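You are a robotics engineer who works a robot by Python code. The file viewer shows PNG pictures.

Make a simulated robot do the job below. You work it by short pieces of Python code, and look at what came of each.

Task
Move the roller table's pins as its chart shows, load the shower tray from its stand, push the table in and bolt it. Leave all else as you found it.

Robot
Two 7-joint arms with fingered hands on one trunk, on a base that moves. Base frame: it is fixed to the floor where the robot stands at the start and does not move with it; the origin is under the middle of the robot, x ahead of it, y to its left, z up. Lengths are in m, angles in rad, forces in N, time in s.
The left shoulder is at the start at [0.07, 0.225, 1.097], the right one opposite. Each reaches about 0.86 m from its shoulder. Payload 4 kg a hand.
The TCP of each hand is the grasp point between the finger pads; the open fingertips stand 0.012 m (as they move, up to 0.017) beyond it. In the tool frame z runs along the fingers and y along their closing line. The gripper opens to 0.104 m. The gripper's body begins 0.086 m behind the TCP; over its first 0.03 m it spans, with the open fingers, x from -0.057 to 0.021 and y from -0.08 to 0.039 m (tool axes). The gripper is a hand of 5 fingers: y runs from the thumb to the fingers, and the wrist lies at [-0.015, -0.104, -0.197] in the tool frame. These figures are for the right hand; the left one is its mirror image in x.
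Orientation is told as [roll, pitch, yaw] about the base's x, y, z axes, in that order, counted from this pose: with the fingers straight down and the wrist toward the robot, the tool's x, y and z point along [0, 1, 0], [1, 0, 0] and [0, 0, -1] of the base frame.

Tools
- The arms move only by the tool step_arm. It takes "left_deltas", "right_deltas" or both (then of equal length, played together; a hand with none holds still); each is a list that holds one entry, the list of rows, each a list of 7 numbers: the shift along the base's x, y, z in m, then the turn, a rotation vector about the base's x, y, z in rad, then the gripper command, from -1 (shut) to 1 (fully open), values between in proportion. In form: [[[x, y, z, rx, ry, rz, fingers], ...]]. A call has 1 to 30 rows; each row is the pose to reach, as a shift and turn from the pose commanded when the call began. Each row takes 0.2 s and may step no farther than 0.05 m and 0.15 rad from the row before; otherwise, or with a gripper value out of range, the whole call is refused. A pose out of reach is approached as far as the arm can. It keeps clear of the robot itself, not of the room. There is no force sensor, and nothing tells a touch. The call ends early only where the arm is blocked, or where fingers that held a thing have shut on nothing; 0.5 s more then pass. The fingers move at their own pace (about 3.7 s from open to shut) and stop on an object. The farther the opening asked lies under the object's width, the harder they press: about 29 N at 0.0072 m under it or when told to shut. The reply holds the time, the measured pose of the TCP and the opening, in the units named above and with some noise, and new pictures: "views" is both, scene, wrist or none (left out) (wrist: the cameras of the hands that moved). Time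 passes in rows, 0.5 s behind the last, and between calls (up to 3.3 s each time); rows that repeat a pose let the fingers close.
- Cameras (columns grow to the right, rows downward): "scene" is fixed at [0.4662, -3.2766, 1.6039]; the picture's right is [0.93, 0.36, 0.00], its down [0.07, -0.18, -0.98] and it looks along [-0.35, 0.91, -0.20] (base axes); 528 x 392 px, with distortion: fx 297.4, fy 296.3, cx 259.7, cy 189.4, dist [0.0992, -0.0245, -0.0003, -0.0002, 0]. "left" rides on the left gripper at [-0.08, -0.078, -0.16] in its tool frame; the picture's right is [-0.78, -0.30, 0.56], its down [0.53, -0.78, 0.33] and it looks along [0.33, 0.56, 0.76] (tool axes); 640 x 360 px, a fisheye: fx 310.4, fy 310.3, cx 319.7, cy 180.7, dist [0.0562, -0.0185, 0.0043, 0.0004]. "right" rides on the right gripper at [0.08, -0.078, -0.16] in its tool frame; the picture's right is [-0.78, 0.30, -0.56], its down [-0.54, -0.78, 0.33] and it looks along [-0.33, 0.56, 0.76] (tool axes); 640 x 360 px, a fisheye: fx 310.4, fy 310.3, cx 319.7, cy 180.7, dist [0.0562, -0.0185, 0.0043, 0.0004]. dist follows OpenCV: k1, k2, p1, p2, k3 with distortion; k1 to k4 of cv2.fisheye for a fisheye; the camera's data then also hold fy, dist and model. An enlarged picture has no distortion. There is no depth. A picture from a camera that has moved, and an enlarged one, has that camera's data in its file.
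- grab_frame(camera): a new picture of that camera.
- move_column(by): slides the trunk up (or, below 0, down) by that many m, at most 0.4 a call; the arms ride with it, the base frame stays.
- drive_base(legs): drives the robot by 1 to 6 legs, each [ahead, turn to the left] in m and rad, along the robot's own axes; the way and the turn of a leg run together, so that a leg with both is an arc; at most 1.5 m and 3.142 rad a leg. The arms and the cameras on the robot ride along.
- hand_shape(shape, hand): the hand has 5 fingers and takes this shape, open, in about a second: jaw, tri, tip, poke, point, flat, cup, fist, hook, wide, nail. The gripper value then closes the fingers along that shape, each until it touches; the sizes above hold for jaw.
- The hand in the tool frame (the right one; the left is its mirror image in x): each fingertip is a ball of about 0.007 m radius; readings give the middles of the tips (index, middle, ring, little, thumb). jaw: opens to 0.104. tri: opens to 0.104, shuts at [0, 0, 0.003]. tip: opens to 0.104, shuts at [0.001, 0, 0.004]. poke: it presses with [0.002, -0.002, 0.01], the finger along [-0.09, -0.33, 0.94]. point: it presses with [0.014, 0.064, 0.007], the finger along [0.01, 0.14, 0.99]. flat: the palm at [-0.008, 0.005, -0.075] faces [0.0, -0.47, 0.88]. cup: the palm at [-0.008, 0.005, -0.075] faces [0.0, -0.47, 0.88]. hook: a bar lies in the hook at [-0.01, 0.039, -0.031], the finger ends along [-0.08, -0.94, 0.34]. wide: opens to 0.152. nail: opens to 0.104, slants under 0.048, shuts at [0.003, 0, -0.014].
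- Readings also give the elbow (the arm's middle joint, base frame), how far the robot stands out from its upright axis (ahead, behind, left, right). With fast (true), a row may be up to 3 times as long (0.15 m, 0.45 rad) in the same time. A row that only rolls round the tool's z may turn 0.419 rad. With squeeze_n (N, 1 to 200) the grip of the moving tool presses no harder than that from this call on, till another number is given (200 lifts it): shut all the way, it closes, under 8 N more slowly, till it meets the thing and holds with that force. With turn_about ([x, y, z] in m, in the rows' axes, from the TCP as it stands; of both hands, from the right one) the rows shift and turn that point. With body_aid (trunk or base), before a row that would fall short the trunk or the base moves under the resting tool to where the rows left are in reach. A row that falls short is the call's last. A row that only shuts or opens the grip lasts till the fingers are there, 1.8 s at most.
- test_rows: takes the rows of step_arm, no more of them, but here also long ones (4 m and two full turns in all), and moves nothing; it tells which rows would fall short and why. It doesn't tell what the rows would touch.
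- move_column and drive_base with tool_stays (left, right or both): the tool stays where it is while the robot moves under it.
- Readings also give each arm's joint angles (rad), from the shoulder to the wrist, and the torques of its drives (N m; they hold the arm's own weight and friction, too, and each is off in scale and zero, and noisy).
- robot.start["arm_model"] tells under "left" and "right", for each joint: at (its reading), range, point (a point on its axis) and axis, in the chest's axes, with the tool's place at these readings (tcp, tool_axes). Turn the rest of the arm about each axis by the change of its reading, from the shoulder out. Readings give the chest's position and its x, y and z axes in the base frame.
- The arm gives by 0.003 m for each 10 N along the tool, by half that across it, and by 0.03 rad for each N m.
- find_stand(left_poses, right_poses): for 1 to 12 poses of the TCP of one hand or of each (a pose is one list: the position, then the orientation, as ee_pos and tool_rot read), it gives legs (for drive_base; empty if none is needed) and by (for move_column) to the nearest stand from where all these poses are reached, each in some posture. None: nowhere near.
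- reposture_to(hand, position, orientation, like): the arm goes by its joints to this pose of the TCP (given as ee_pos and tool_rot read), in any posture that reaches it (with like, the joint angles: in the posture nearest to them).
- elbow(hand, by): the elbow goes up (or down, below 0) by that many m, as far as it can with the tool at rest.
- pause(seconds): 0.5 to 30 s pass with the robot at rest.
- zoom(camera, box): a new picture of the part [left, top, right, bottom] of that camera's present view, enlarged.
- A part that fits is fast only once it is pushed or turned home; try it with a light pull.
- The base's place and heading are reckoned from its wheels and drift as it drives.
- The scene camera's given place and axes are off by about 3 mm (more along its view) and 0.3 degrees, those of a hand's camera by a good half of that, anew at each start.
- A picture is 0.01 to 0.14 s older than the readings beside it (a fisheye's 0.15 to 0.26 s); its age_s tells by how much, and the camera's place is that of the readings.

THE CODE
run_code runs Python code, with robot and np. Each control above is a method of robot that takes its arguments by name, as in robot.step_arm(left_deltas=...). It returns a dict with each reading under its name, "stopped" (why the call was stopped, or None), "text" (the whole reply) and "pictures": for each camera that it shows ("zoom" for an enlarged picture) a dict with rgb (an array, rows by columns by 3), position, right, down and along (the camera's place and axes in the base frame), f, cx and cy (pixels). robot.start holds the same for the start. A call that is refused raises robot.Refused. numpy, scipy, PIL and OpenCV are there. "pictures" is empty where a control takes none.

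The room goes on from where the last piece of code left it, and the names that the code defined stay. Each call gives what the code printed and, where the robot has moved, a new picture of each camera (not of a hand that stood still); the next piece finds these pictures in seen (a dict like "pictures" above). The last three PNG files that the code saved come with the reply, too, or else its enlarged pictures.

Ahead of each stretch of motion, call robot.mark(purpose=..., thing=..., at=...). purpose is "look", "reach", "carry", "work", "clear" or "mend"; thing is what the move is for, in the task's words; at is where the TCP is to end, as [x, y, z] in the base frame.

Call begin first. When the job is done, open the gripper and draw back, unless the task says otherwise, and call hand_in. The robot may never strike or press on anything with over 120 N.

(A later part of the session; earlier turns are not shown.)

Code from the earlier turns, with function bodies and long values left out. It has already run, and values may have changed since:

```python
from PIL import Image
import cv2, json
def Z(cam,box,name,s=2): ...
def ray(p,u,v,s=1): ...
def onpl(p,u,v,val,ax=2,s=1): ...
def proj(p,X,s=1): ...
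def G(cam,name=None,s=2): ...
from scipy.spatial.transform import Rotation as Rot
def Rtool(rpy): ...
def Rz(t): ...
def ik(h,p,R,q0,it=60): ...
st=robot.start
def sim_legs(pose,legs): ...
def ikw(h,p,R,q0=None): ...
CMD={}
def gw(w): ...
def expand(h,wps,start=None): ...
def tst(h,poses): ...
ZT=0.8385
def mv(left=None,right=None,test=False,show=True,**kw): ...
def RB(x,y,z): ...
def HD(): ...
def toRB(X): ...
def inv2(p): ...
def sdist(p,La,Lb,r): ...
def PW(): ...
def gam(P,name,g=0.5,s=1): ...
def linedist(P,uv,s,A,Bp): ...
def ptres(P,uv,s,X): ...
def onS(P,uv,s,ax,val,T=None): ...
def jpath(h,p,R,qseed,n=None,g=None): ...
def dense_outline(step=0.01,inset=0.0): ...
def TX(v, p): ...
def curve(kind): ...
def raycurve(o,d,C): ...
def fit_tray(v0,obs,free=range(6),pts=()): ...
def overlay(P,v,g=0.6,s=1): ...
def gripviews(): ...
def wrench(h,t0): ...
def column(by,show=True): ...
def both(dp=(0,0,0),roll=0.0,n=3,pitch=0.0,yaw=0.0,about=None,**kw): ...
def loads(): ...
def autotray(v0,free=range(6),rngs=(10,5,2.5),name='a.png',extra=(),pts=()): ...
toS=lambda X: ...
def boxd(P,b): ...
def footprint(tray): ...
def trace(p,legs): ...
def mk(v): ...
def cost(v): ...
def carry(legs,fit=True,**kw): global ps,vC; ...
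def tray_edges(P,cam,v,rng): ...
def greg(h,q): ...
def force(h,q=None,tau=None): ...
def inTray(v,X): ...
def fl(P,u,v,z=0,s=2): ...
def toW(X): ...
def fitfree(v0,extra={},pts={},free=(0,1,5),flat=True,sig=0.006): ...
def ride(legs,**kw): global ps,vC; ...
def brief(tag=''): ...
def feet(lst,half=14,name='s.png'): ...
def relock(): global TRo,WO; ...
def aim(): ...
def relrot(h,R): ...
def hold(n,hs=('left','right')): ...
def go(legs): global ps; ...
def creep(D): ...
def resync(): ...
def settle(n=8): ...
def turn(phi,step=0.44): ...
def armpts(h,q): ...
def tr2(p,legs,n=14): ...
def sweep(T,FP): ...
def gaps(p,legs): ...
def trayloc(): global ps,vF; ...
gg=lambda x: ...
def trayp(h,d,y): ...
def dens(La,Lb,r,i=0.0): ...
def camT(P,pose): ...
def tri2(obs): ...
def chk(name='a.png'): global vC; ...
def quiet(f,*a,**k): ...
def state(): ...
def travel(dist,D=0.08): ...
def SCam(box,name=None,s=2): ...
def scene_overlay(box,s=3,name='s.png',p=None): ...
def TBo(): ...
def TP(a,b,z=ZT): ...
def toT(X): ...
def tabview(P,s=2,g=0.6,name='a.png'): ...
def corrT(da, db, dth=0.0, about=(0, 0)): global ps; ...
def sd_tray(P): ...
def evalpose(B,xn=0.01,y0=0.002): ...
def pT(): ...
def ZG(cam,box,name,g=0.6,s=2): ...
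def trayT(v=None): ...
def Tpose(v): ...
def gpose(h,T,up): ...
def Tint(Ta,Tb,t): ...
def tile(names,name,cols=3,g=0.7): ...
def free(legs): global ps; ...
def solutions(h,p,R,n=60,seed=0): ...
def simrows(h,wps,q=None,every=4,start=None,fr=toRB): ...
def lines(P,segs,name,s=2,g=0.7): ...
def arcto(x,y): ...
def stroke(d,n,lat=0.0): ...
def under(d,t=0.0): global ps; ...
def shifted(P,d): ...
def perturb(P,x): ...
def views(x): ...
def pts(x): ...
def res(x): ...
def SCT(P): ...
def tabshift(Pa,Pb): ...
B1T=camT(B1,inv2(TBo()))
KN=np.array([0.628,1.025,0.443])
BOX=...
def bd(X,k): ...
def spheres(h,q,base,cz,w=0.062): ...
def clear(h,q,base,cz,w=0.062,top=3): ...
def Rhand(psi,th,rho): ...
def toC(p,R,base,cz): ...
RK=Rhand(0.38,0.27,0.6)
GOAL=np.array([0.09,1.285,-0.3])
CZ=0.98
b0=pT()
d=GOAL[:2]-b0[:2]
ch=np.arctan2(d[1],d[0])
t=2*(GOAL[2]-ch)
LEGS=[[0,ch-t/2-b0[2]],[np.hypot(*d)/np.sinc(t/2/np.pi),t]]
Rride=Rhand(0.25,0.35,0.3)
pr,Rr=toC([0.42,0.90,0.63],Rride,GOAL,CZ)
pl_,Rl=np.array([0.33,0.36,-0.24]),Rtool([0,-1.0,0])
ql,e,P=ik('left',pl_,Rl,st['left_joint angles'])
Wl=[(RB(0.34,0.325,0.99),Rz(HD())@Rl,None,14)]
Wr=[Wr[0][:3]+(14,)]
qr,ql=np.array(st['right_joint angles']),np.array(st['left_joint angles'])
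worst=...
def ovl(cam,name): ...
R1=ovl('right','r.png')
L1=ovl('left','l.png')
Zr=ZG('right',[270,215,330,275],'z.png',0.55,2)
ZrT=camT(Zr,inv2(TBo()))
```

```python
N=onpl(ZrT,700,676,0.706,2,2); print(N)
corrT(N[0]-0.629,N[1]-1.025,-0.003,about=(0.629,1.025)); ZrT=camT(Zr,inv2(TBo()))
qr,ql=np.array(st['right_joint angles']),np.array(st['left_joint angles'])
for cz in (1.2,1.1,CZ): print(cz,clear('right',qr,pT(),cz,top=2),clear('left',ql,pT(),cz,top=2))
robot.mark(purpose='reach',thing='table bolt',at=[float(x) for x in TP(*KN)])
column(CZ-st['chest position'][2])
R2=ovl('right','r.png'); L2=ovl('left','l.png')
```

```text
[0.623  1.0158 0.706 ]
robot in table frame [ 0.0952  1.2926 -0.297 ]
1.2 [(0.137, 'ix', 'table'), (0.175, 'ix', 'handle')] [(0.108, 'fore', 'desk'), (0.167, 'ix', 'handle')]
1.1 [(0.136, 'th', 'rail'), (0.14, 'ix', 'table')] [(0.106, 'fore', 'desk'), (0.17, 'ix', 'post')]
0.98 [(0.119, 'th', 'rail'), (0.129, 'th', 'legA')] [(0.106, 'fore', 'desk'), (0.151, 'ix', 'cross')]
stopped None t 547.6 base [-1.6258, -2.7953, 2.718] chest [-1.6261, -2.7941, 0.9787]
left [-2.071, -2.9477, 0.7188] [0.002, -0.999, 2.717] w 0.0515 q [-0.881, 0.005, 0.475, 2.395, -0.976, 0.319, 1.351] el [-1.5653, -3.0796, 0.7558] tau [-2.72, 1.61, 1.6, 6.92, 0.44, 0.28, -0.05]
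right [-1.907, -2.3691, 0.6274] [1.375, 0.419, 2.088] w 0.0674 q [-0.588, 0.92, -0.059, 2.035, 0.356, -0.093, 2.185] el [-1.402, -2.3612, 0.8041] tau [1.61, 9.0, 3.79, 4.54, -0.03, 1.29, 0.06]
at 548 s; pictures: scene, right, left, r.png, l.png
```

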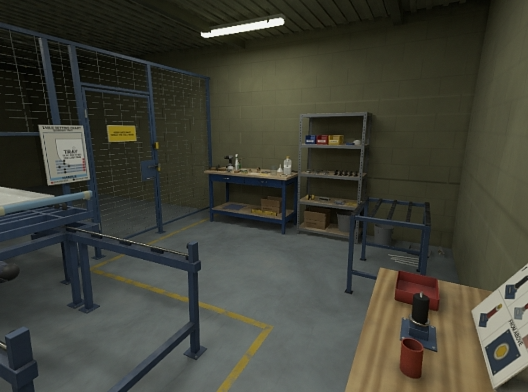

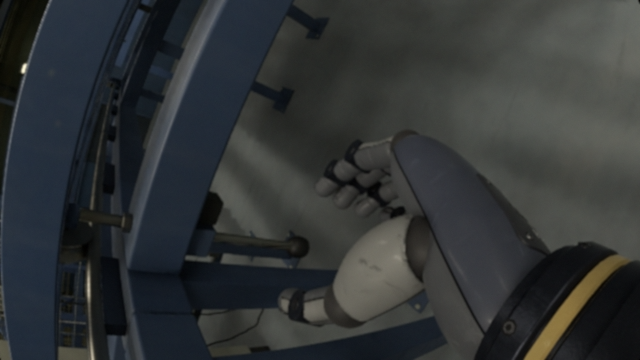

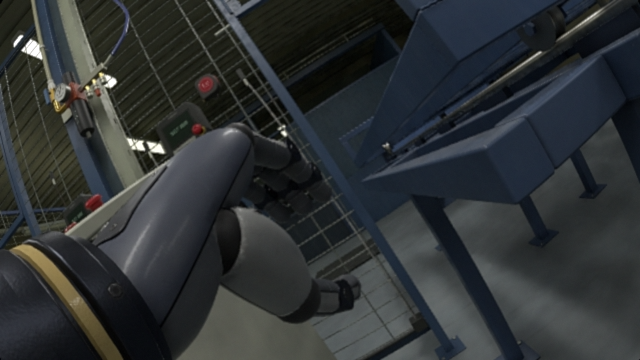

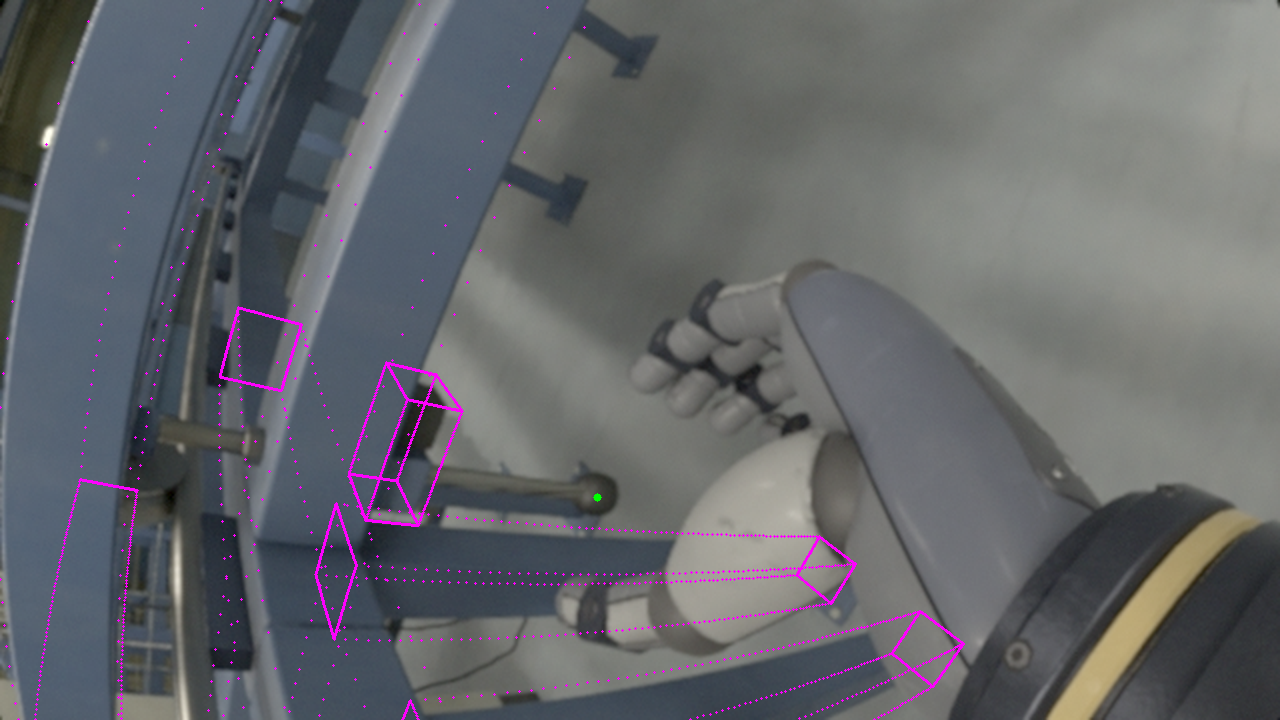

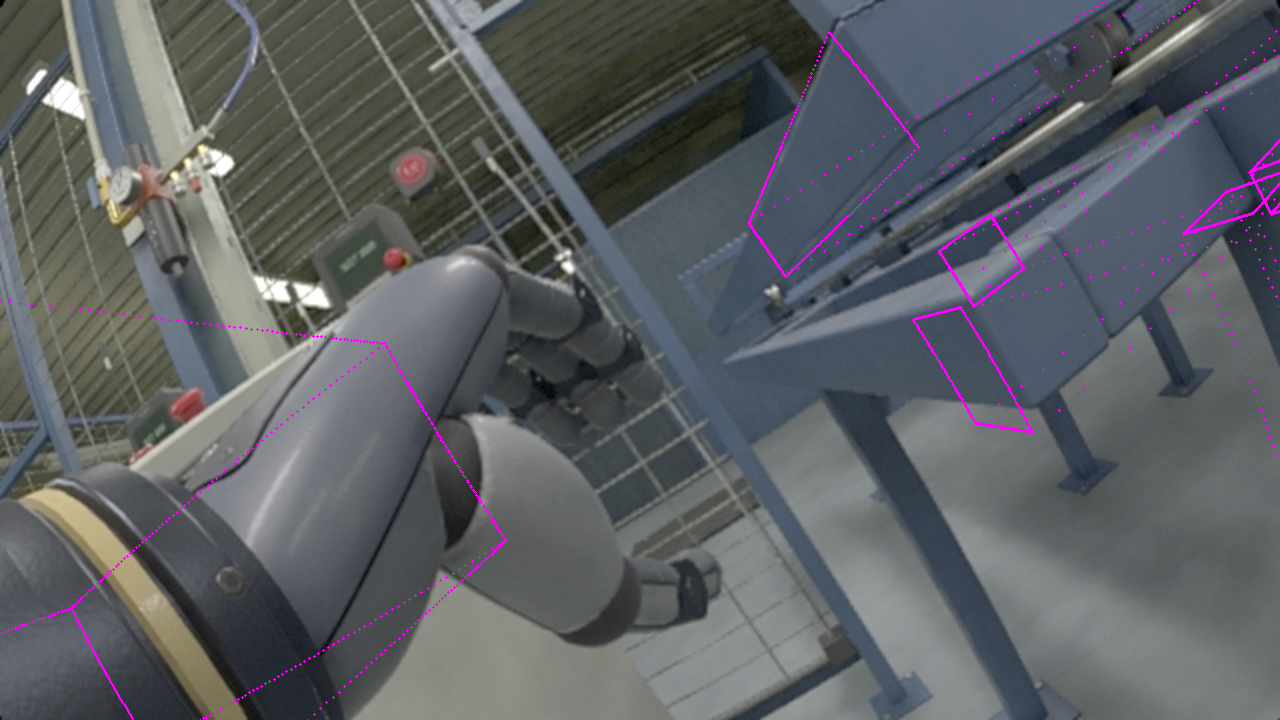

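```python
Z1=ZG('right',[55,180,135,260],'z1.png',0.5,2); Z1T=camT(Z1,inv2(TBo()))
Z2=ZG('right',[268,216,328,276],'z2.png',0.5,2); Z2T=camT(Z2,inv2(TBo()))
Z3=ZG('right',[175,180,265,270],'z3.png',0.5,2); Z3T=camT(Z3,inv2(TBo()))
```

```text
at 548 s; pictures: z1.png, z2.png, z3.png
```

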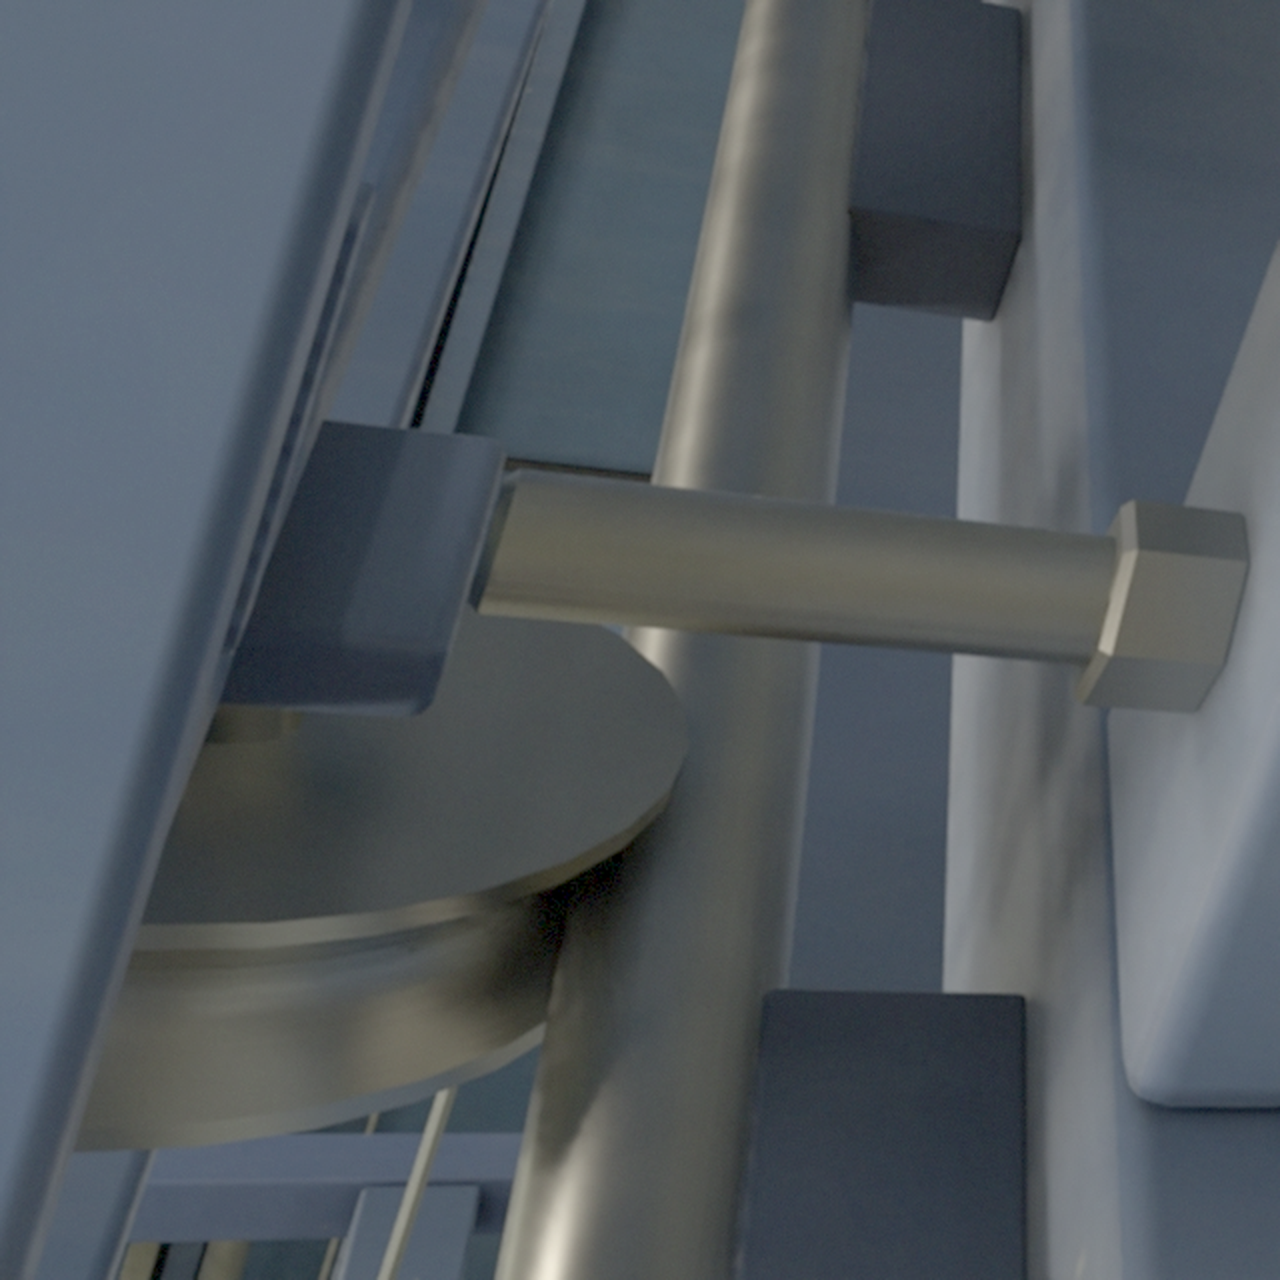

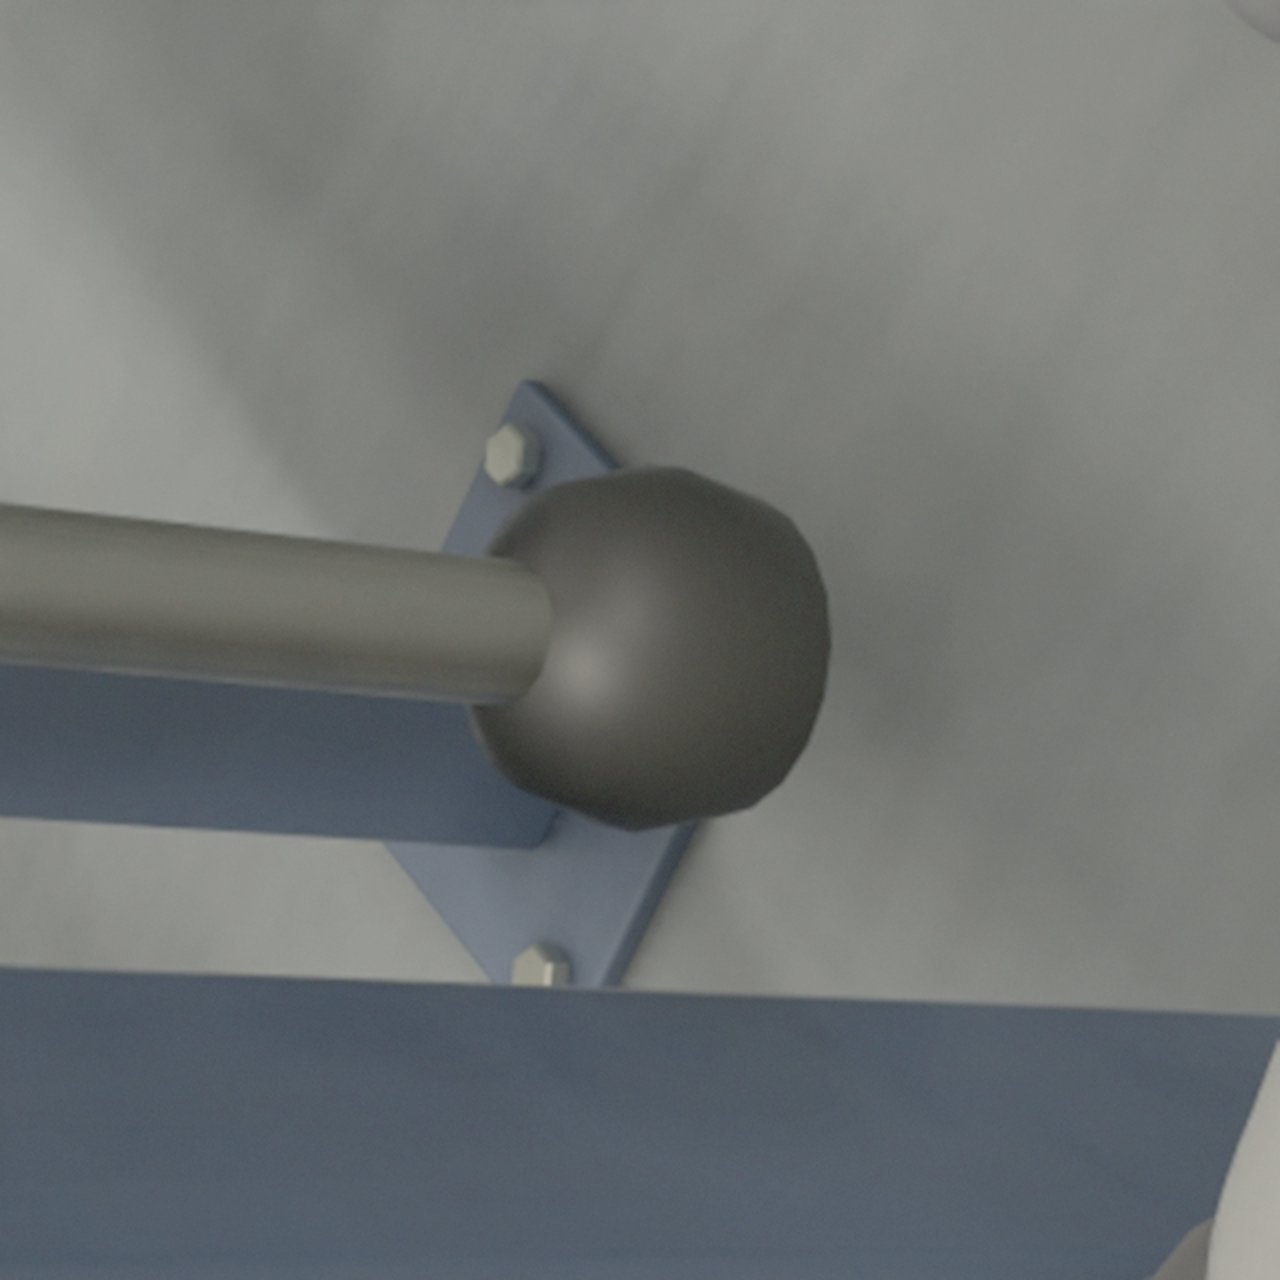

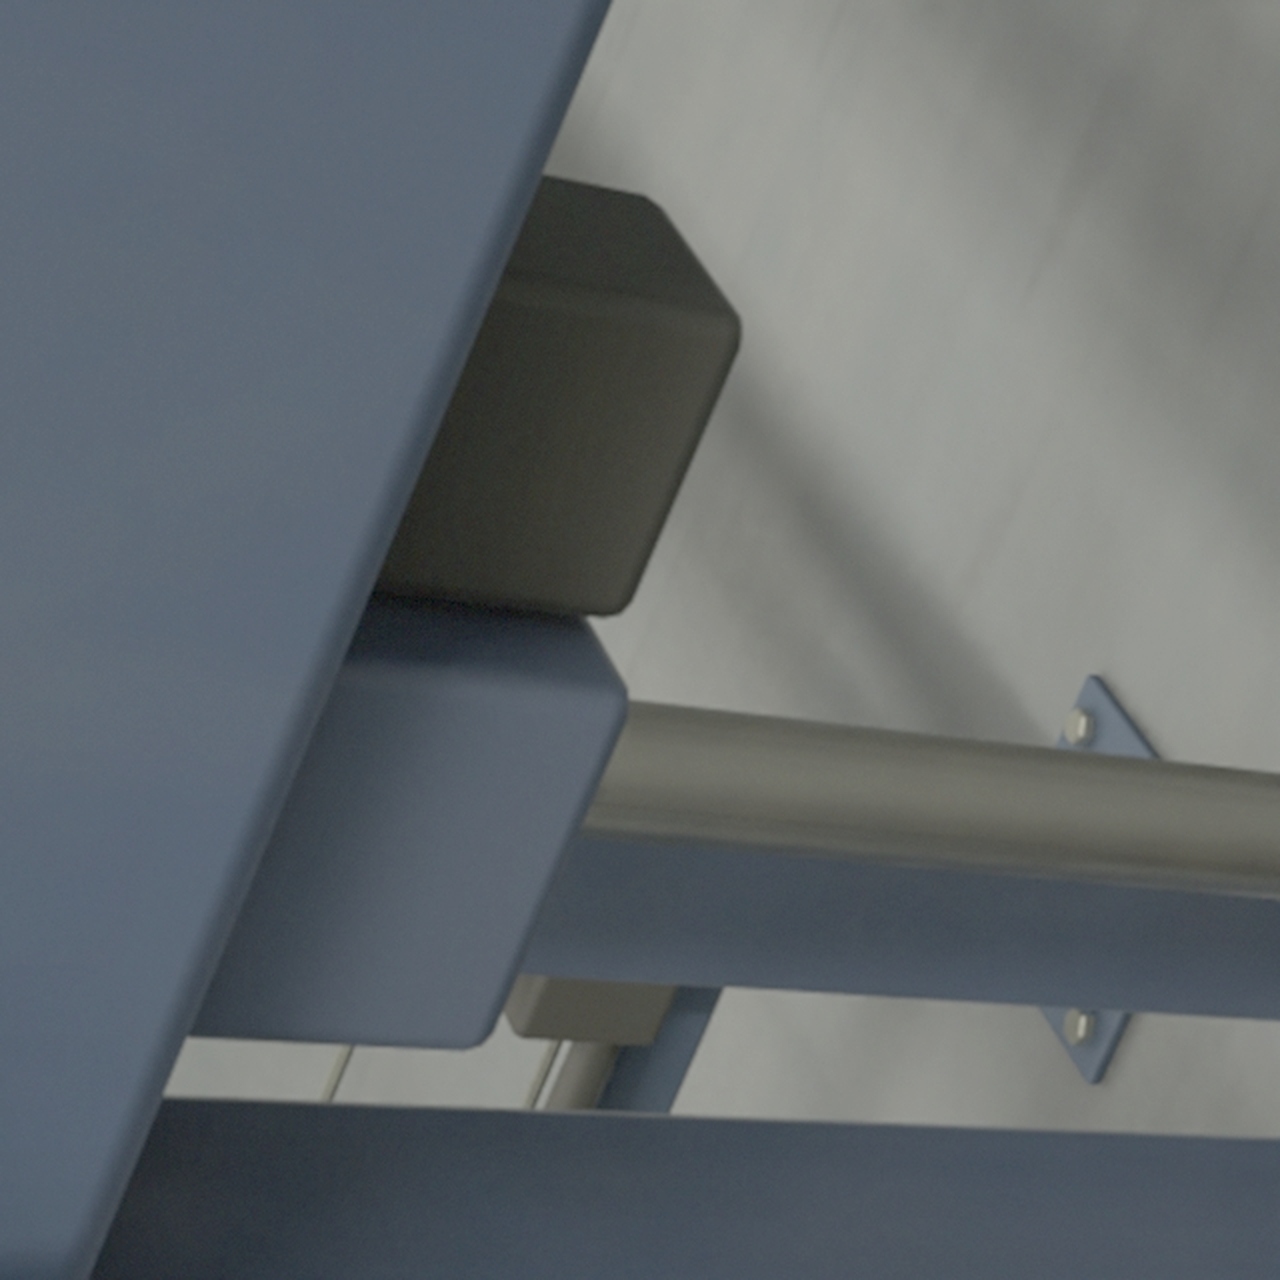

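```python
print(Z1T['position'])
print('nut c1',tri2([(ZrT,(772,628),2),(Z1T,(1138,550),2)]),'c2',tri2([(ZrT,(760,738),2),(Z1T,(1113,655),2)]))
Nn,e=tri2([(ZrT,(700,676),2),(Z1T,(1098,598),2)]); print('nut',Nn,e)
o,d=ray(Z2T,649,648,2); t=(Nn[:2]-o[:2])@d[:2]/(d[:2]@d[:2]); K2=o+t*d; print('ball',K2,'dia',t*364/2/Z2T['f'],'rod',t*148/2/Z2T['f']*0.975)
o,d=ray(Z1T,487,538,2); t=(Nn[:2]-o[:2])@d[:2]/(d[:2]@d[:2]); print('tip',o+t*d)
E1=tri2([(ZrT,(440,590),2),(Z1T,(300,380),2)]); print(E1)
# front-bottom edge of the table: planes through both views
def plane(P,a,b): o,d1=ray(P,*a,2); _,d2=ray(P,*b,2); n=np.cross(d1,d2); n/=np.linalg.norm(n); return n,n@o
n1,c1=plane(ZrT,(718,0),(112,1279)); n2,c2=plane(Z1T,(398,0),(22,1279))
az=np.linalg.solve([[n1[0],n1[2]],[n2[0],n2[2]]],[c1-n1[1]*1.0,c2-n2[1]*1.0]); print('front bottom edge',az)
for uv in [(372,185),(228,655),(412,0),(40,1279),(322,420)]: print(uv,onpl(Z1T,*uv,az[1],2,2))
print('leg B far edge',onpl(Z2T,600,988,0.658,0,2))
Z4=ZG('right',[58,190,92,224],'z4.png',0.45,2); Z4T=camT(Z4,inv2(TBo()))
```

```text
[0.298  0.8411 0.7595]
nut c1 (array([0.6235, 1.0153, 0.7054]), np.float64(0.0003)) c2 (array([0.6184, 1.0251, 0.7052]), np.float64(0.0002))
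nut [0.6286 1.0244 0.7065] 0.0004
ball [0.629  1.0238 0.4434] dia 0.037565169580728 rod 0.01489190651236003
tip [0.6287 1.0243 0.756 ]
(array([0.5985, 0.9984, 0.7709]), np.float64(0.0033))
front bottom edge [0.5966 0.7715]
(372, 185) [0.6415 0.9954 0.7715]
(228, 655) [0.6361 1.0438 0.7715]
(412, 0) [0.6145 0.9656 0.7715]
(40, 1279) [0.6348 1.1151 0.7715]
(322, 420) [0.6869 1.0443 0.7715]
leg B far edge [0.658  1.083  0.3996]
at 548 s; pictures: z4.png
```

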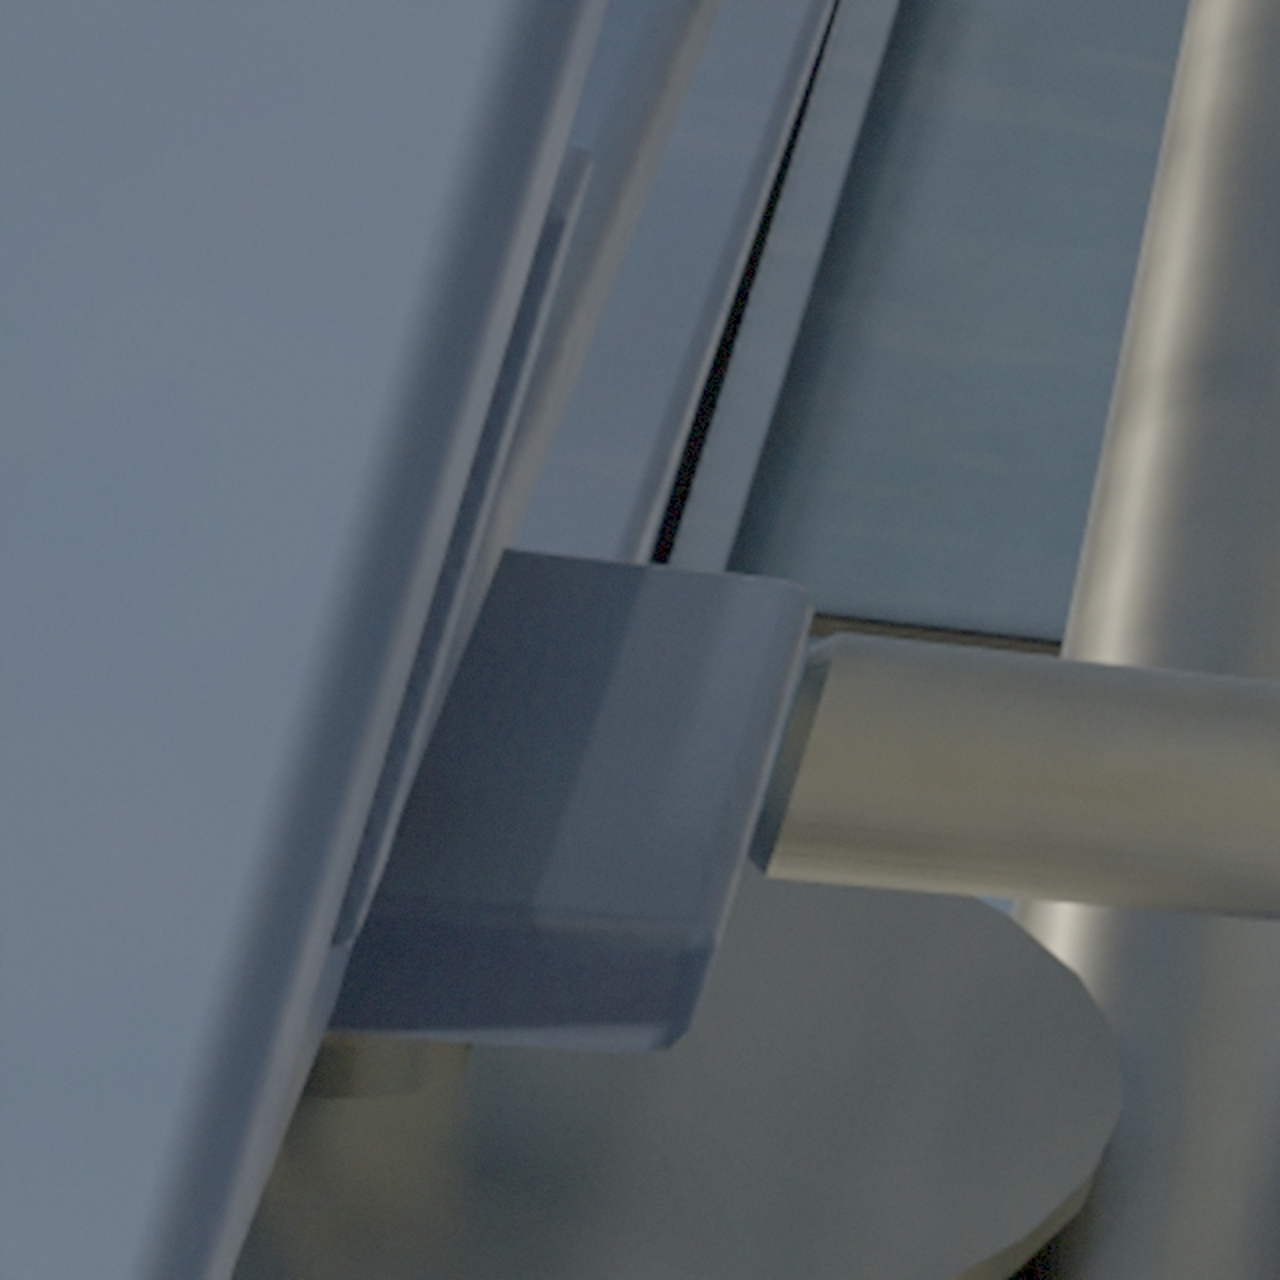

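```python
KN=K2.copy(); RKo=Rz(TBo()[2])@RK; print(RK.round(2))
GK=KN+RK@np.array([0.002,0,0.003]); PRE=GK-0.06*RK[:,2]
def chkpath(h,wps,w=0.06):
    q=np.array(st[h+'_joint angles'])
    for i,(p,R,g) in enumerate(expand(h,wps,None)):
        q,e,P=ikw(h,p,R,q)
        if i%2==1: print(i,toT(p).round(3),q.round(2),round(e,4),clear(h,q,pT(),st['chest position'][2],w,3))
WA=[(TP(*PRE),RKo,gw(0.06),8),(TP(*GK),RKo,gw(0.056),4),(TP(*(GK+[0,0,0.08])),RKo,-1,4)]
chkpath('right',WA); print(tst('right',[w[:2] for w in WA]))
```

```text
[[ 0.41  0.57  0.71]
 [-0.44 -0.56  0.7 ]
 [ 0.8  -0.61  0.02]]
1 [0.468 0.924 0.583] [-0.33  0.85 -0.31  1.85  0.37 -0.06  2.18] 0.0 [(0.103, 'th', 'rail'), (0.108, 'ix', 'cross'), (0.111, 'th', 'legA')]
3 [0.508 0.944 0.536] [-0.1   0.75 -0.53  1.62  0.4   0.02  2.19] 0.0 [(0.092, 'th', 'legA'), (0.1, 'ix', 'guide'), (0.104, 'th', 'rail')]
5 [0.549 0.963 0.49 ] [ 0.1   0.65 -0.74  1.35  0.42  0.15  2.24] 0.0 [(0.084, 'th', 'legA'), (0.099, 'th', 'legB'), (0.099, 'up', 'bar')]
7 [0.589 0.983 0.444] [ 0.31  0.49 -0.95  0.98  0.43  0.33  2.36] 0.0001 [(0.063, 'th', 'legB'), (0.084, 'up', 'bar'), (0.092, 'th2', 'legA')]
9 [0.611 1.004 0.444] [ 0.34  0.43 -0.95  0.94  0.42  0.3   2.34] 0.0 [(0.038, 'th', 'legB'), (0.074, 'up', 'bar'), (0.075, 'wr', 'legA')]
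11 [0.632 1.025 0.445] [ 0.37  0.36 -0.94  0.88  0.41  0.29  2.33] 0.0 [(0.017, 'th', 'legB'), (0.054, 'wr', 'legA'), (0.064, 'up', 'bar')]
13 [0.632 1.025 0.485] [ 0.32  0.43 -0.86  1.12  0.43  0.13  2.28] 0.0 [(0.017, 'th', 'legB'), (0.054, 'wr', 'legA'), (0.066, 'cam', 'cross')]
15 [0.632 1.025 0.525] [ 0.27  0.48 -0.78  1.3   0.43 -0.01  2.26] 0.0 [(0.017, 'th', 'legB'), (0.036, 'th2', 'guide'), (0.054, 'wr', 'legA')]
every row is in reach
at 548 s; pictures: scene
```

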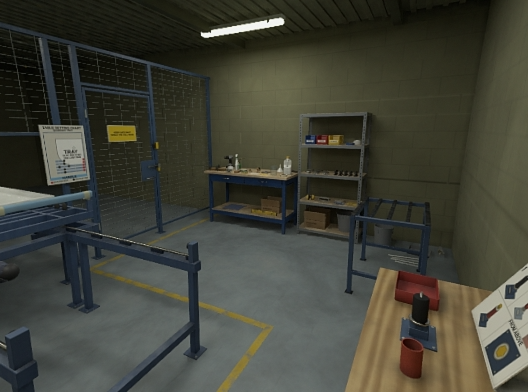

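```python
robot.mark(purpose='reach',thing='table bolt',at=[float(x) for x in TP(*GK)])
mv(right=WA[:1]); brief()
print(clear('right',np.array(st['right_joint angles']),pT(),st['chest position'][2]))
R3=ovl('right','r.png')
u,v=proj(R3,KN)[0]; Z5=ZG('right',[int(u-45),int(v-45),int(u+45),int(v+45)],'z2.png',0.5,2); Z5T=camT(Z5,inv2(TBo())); print(proj(Z5T,KN,2))
```

```text
549.9 right [-2.0763, -2.4266, 0.4431] err [ 0.4 -0.8 -0.8] rerr [-0.002 -0.    -0.002] w 0.0605 q [0.316, 0.492, -0.97, 0.97, 0.457, 0.34, 2.346] el [-1.6327, -2.3854, 0.6993] tau [9.29, 5.76, 2.61, 3.72, 0.12, 1.34, 0.11]
 549.9 None tilt -0.0001 0.0 cz 0.9787 | l err [ 1. -0. -1.] F [-18.  -1.  -2.] | r err [-1.  1. -1.] F [ 6.  1. -5.]
[(0.062, 'th', 'legB'), (0.084, 'up', 'bar'), (0.091, 'th2', 'legA')]
[[677.8741 614.0213]]
at 550 s; pictures: scene, right, r.png, z2.png
```

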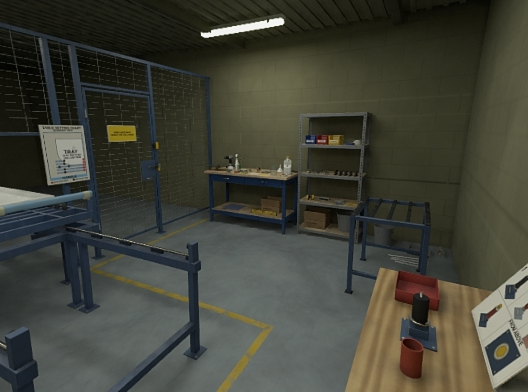

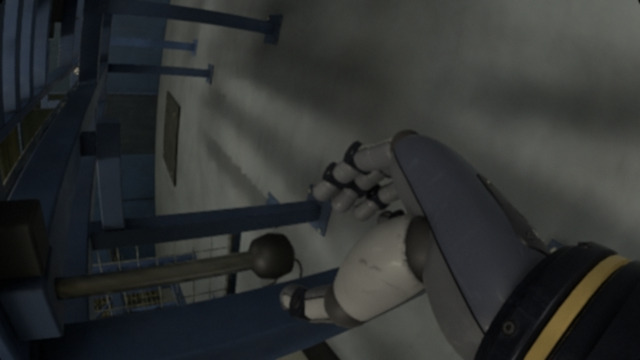

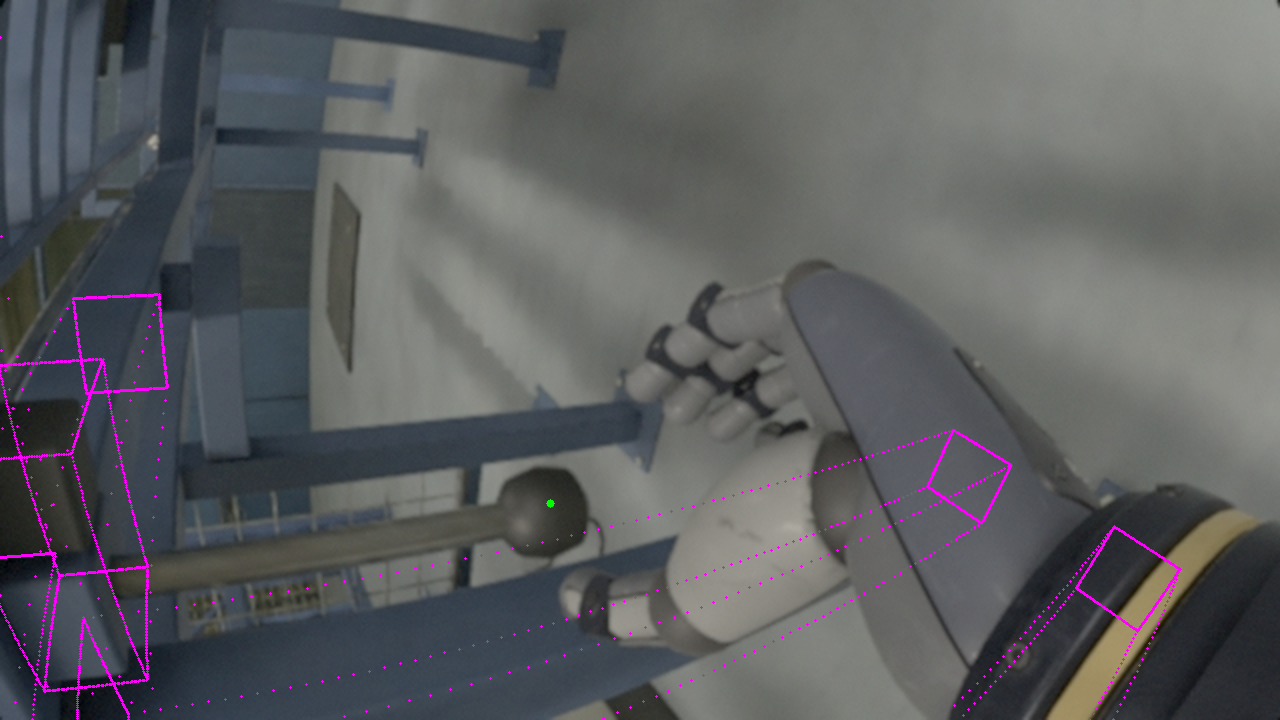

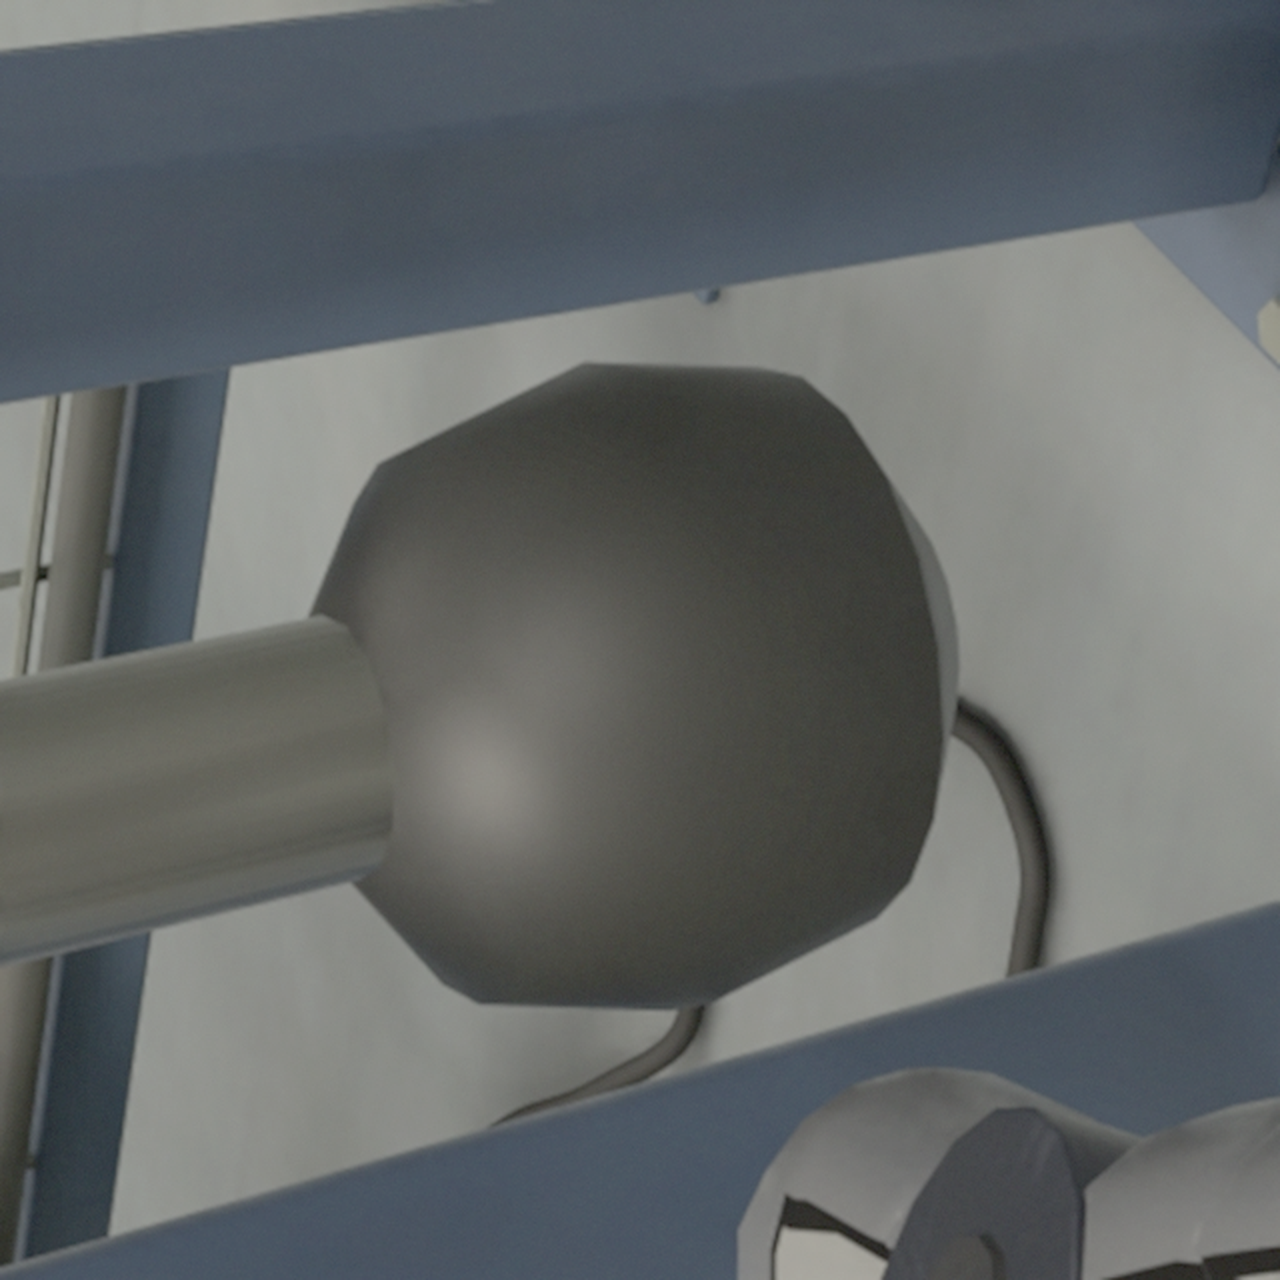

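```python
print(tri2([(Z2T,(649,648),2),(Z5T,(632,685),2)]))
o,d=ray(Z5T,632,685,2)
for D in (0.0376,0.038,0.04): t=D/2/np.sin(np.arctan(650/4/Z5T['f'])); print(D,o+t*d)
print('leg far edge',onpl(Z5T,600,1100,0.658,0,2))
Rc=Rtool(st['right_tool_rot']); pe=np.array(st['right_ee_pos'])
print('thumb tip predicted',proj(Z5,pe+Rc@np.array(st['right_fingertips'][4]),2))
# repeat to see the pose noise
for k in range(4):
    Q=camT(Z('right',[int(u-45),int(v-45),int(u+45),int(v+45)],'x.jpg',1),inv2(TBo())); print(proj(Q,KN,2),Q['position'])
```

```text
(array([0.6188, 1.0186, 0.4525]), np.float64(0.0005))
0.0376 [0.6221 1.0221 0.4499]
0.038 [0.6238 1.0236 0.4488]
0.04 [0.6322 1.0312 0.4435]
leg far edge [0.658  1.0923 0.4234]
thumb tip predicted [[ 883.2883 1231.2883]]
[[677.8741 614.0213]] [0.4637 0.8794 0.5507]
[[677.8741 614.0213]] [0.4637 0.8794 0.5507]
[[677.8741 614.0213]] [0.4637 0.8794 0.5507]
[[677.8741 614.0213]] [0.4637 0.8794 0.5507]
at 550 s; pictures: 1602_zoom.png, 1603_zoom.png, 1604_zoom.png
```

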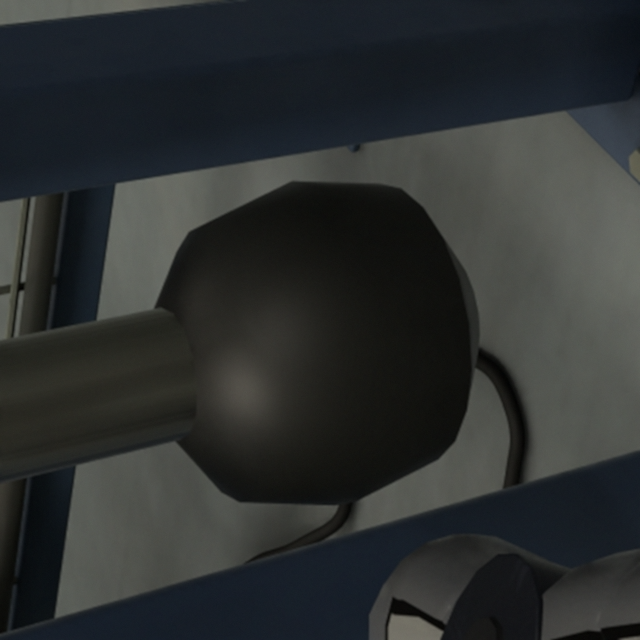

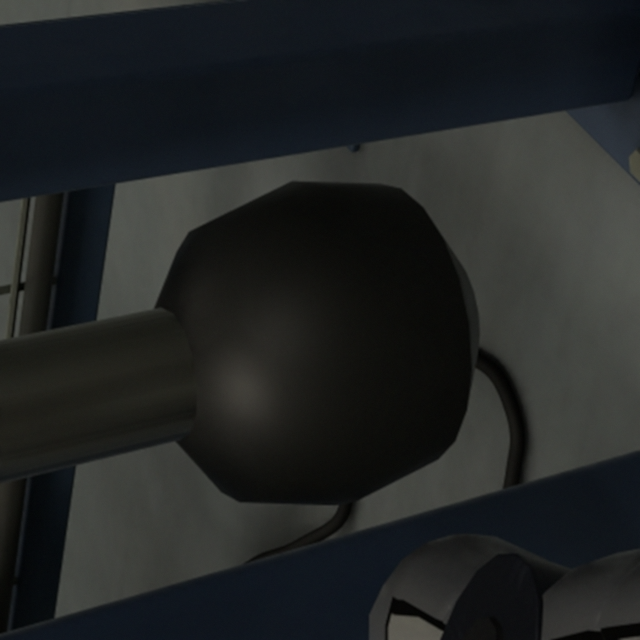

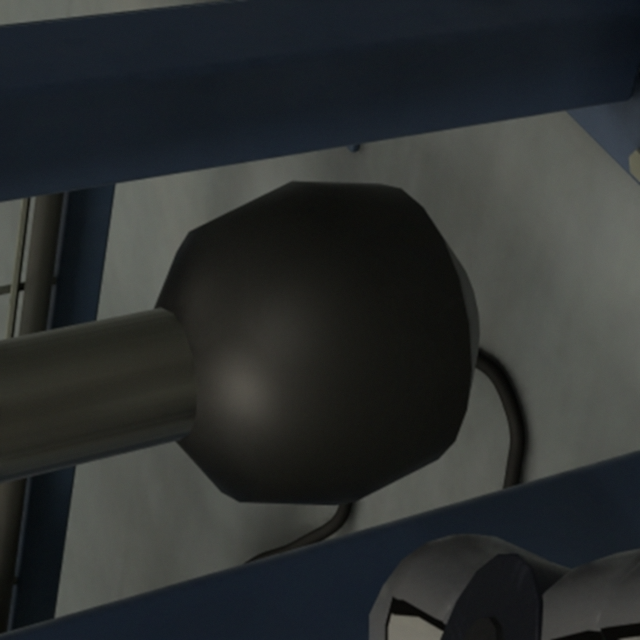

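```python
KN=np.array([0.624,1.0237,0.4487]); GK=KN+RK@np.array([0.002,0,0.003])
robot.mark(purpose='reach',thing='table bolt',at=[float(x) for x in TP(*GK)])
mv(right=[(TP(*(GK-0.008*RK[:,2])),RKo,gw(0.056),3),(TP(*GK),RKo,gw(0.054),1)]); brief()
R4=ovl('right','r.png')
u,v=proj(R4,KN)[0]; Z6=ZG('right',[int(u-70),int(v-70),int(u+70),int(v+70)],'z2.png',0.5,2); Z6T=camT(Z6,inv2(TBo())); print(proj(Z6T,KN,2),Z6T['f'],np.linalg.norm(KN-Z6T['position']))
```

```text
551.2 right [-2.1204, -2.4646, 0.4518] err [-0.9 -2.   1.5] rerr [0.    0.001 0.   ] w 0.0537 q [0.356, 0.379, -0.939, 0.93, 0.456, 0.264, 2.286] el [-1.6625, -2.4141, 0.6906] tau [9.89, 3.11, 2.17, 4.25, 0.16, 1.26, 0.13]
 551.2 None tilt 0.0 0.0001 cz 0.9787 | l err [-0. -0. -0.] F [-14.  -0.  -2.] | r err [-0.  2.  1.] F [ 6.  1. -4.]
[[651.4734 610.8794]] 1332.5 0.1925487965956919
at 551 s; pictures: scene, right, r.png, z2.png
```

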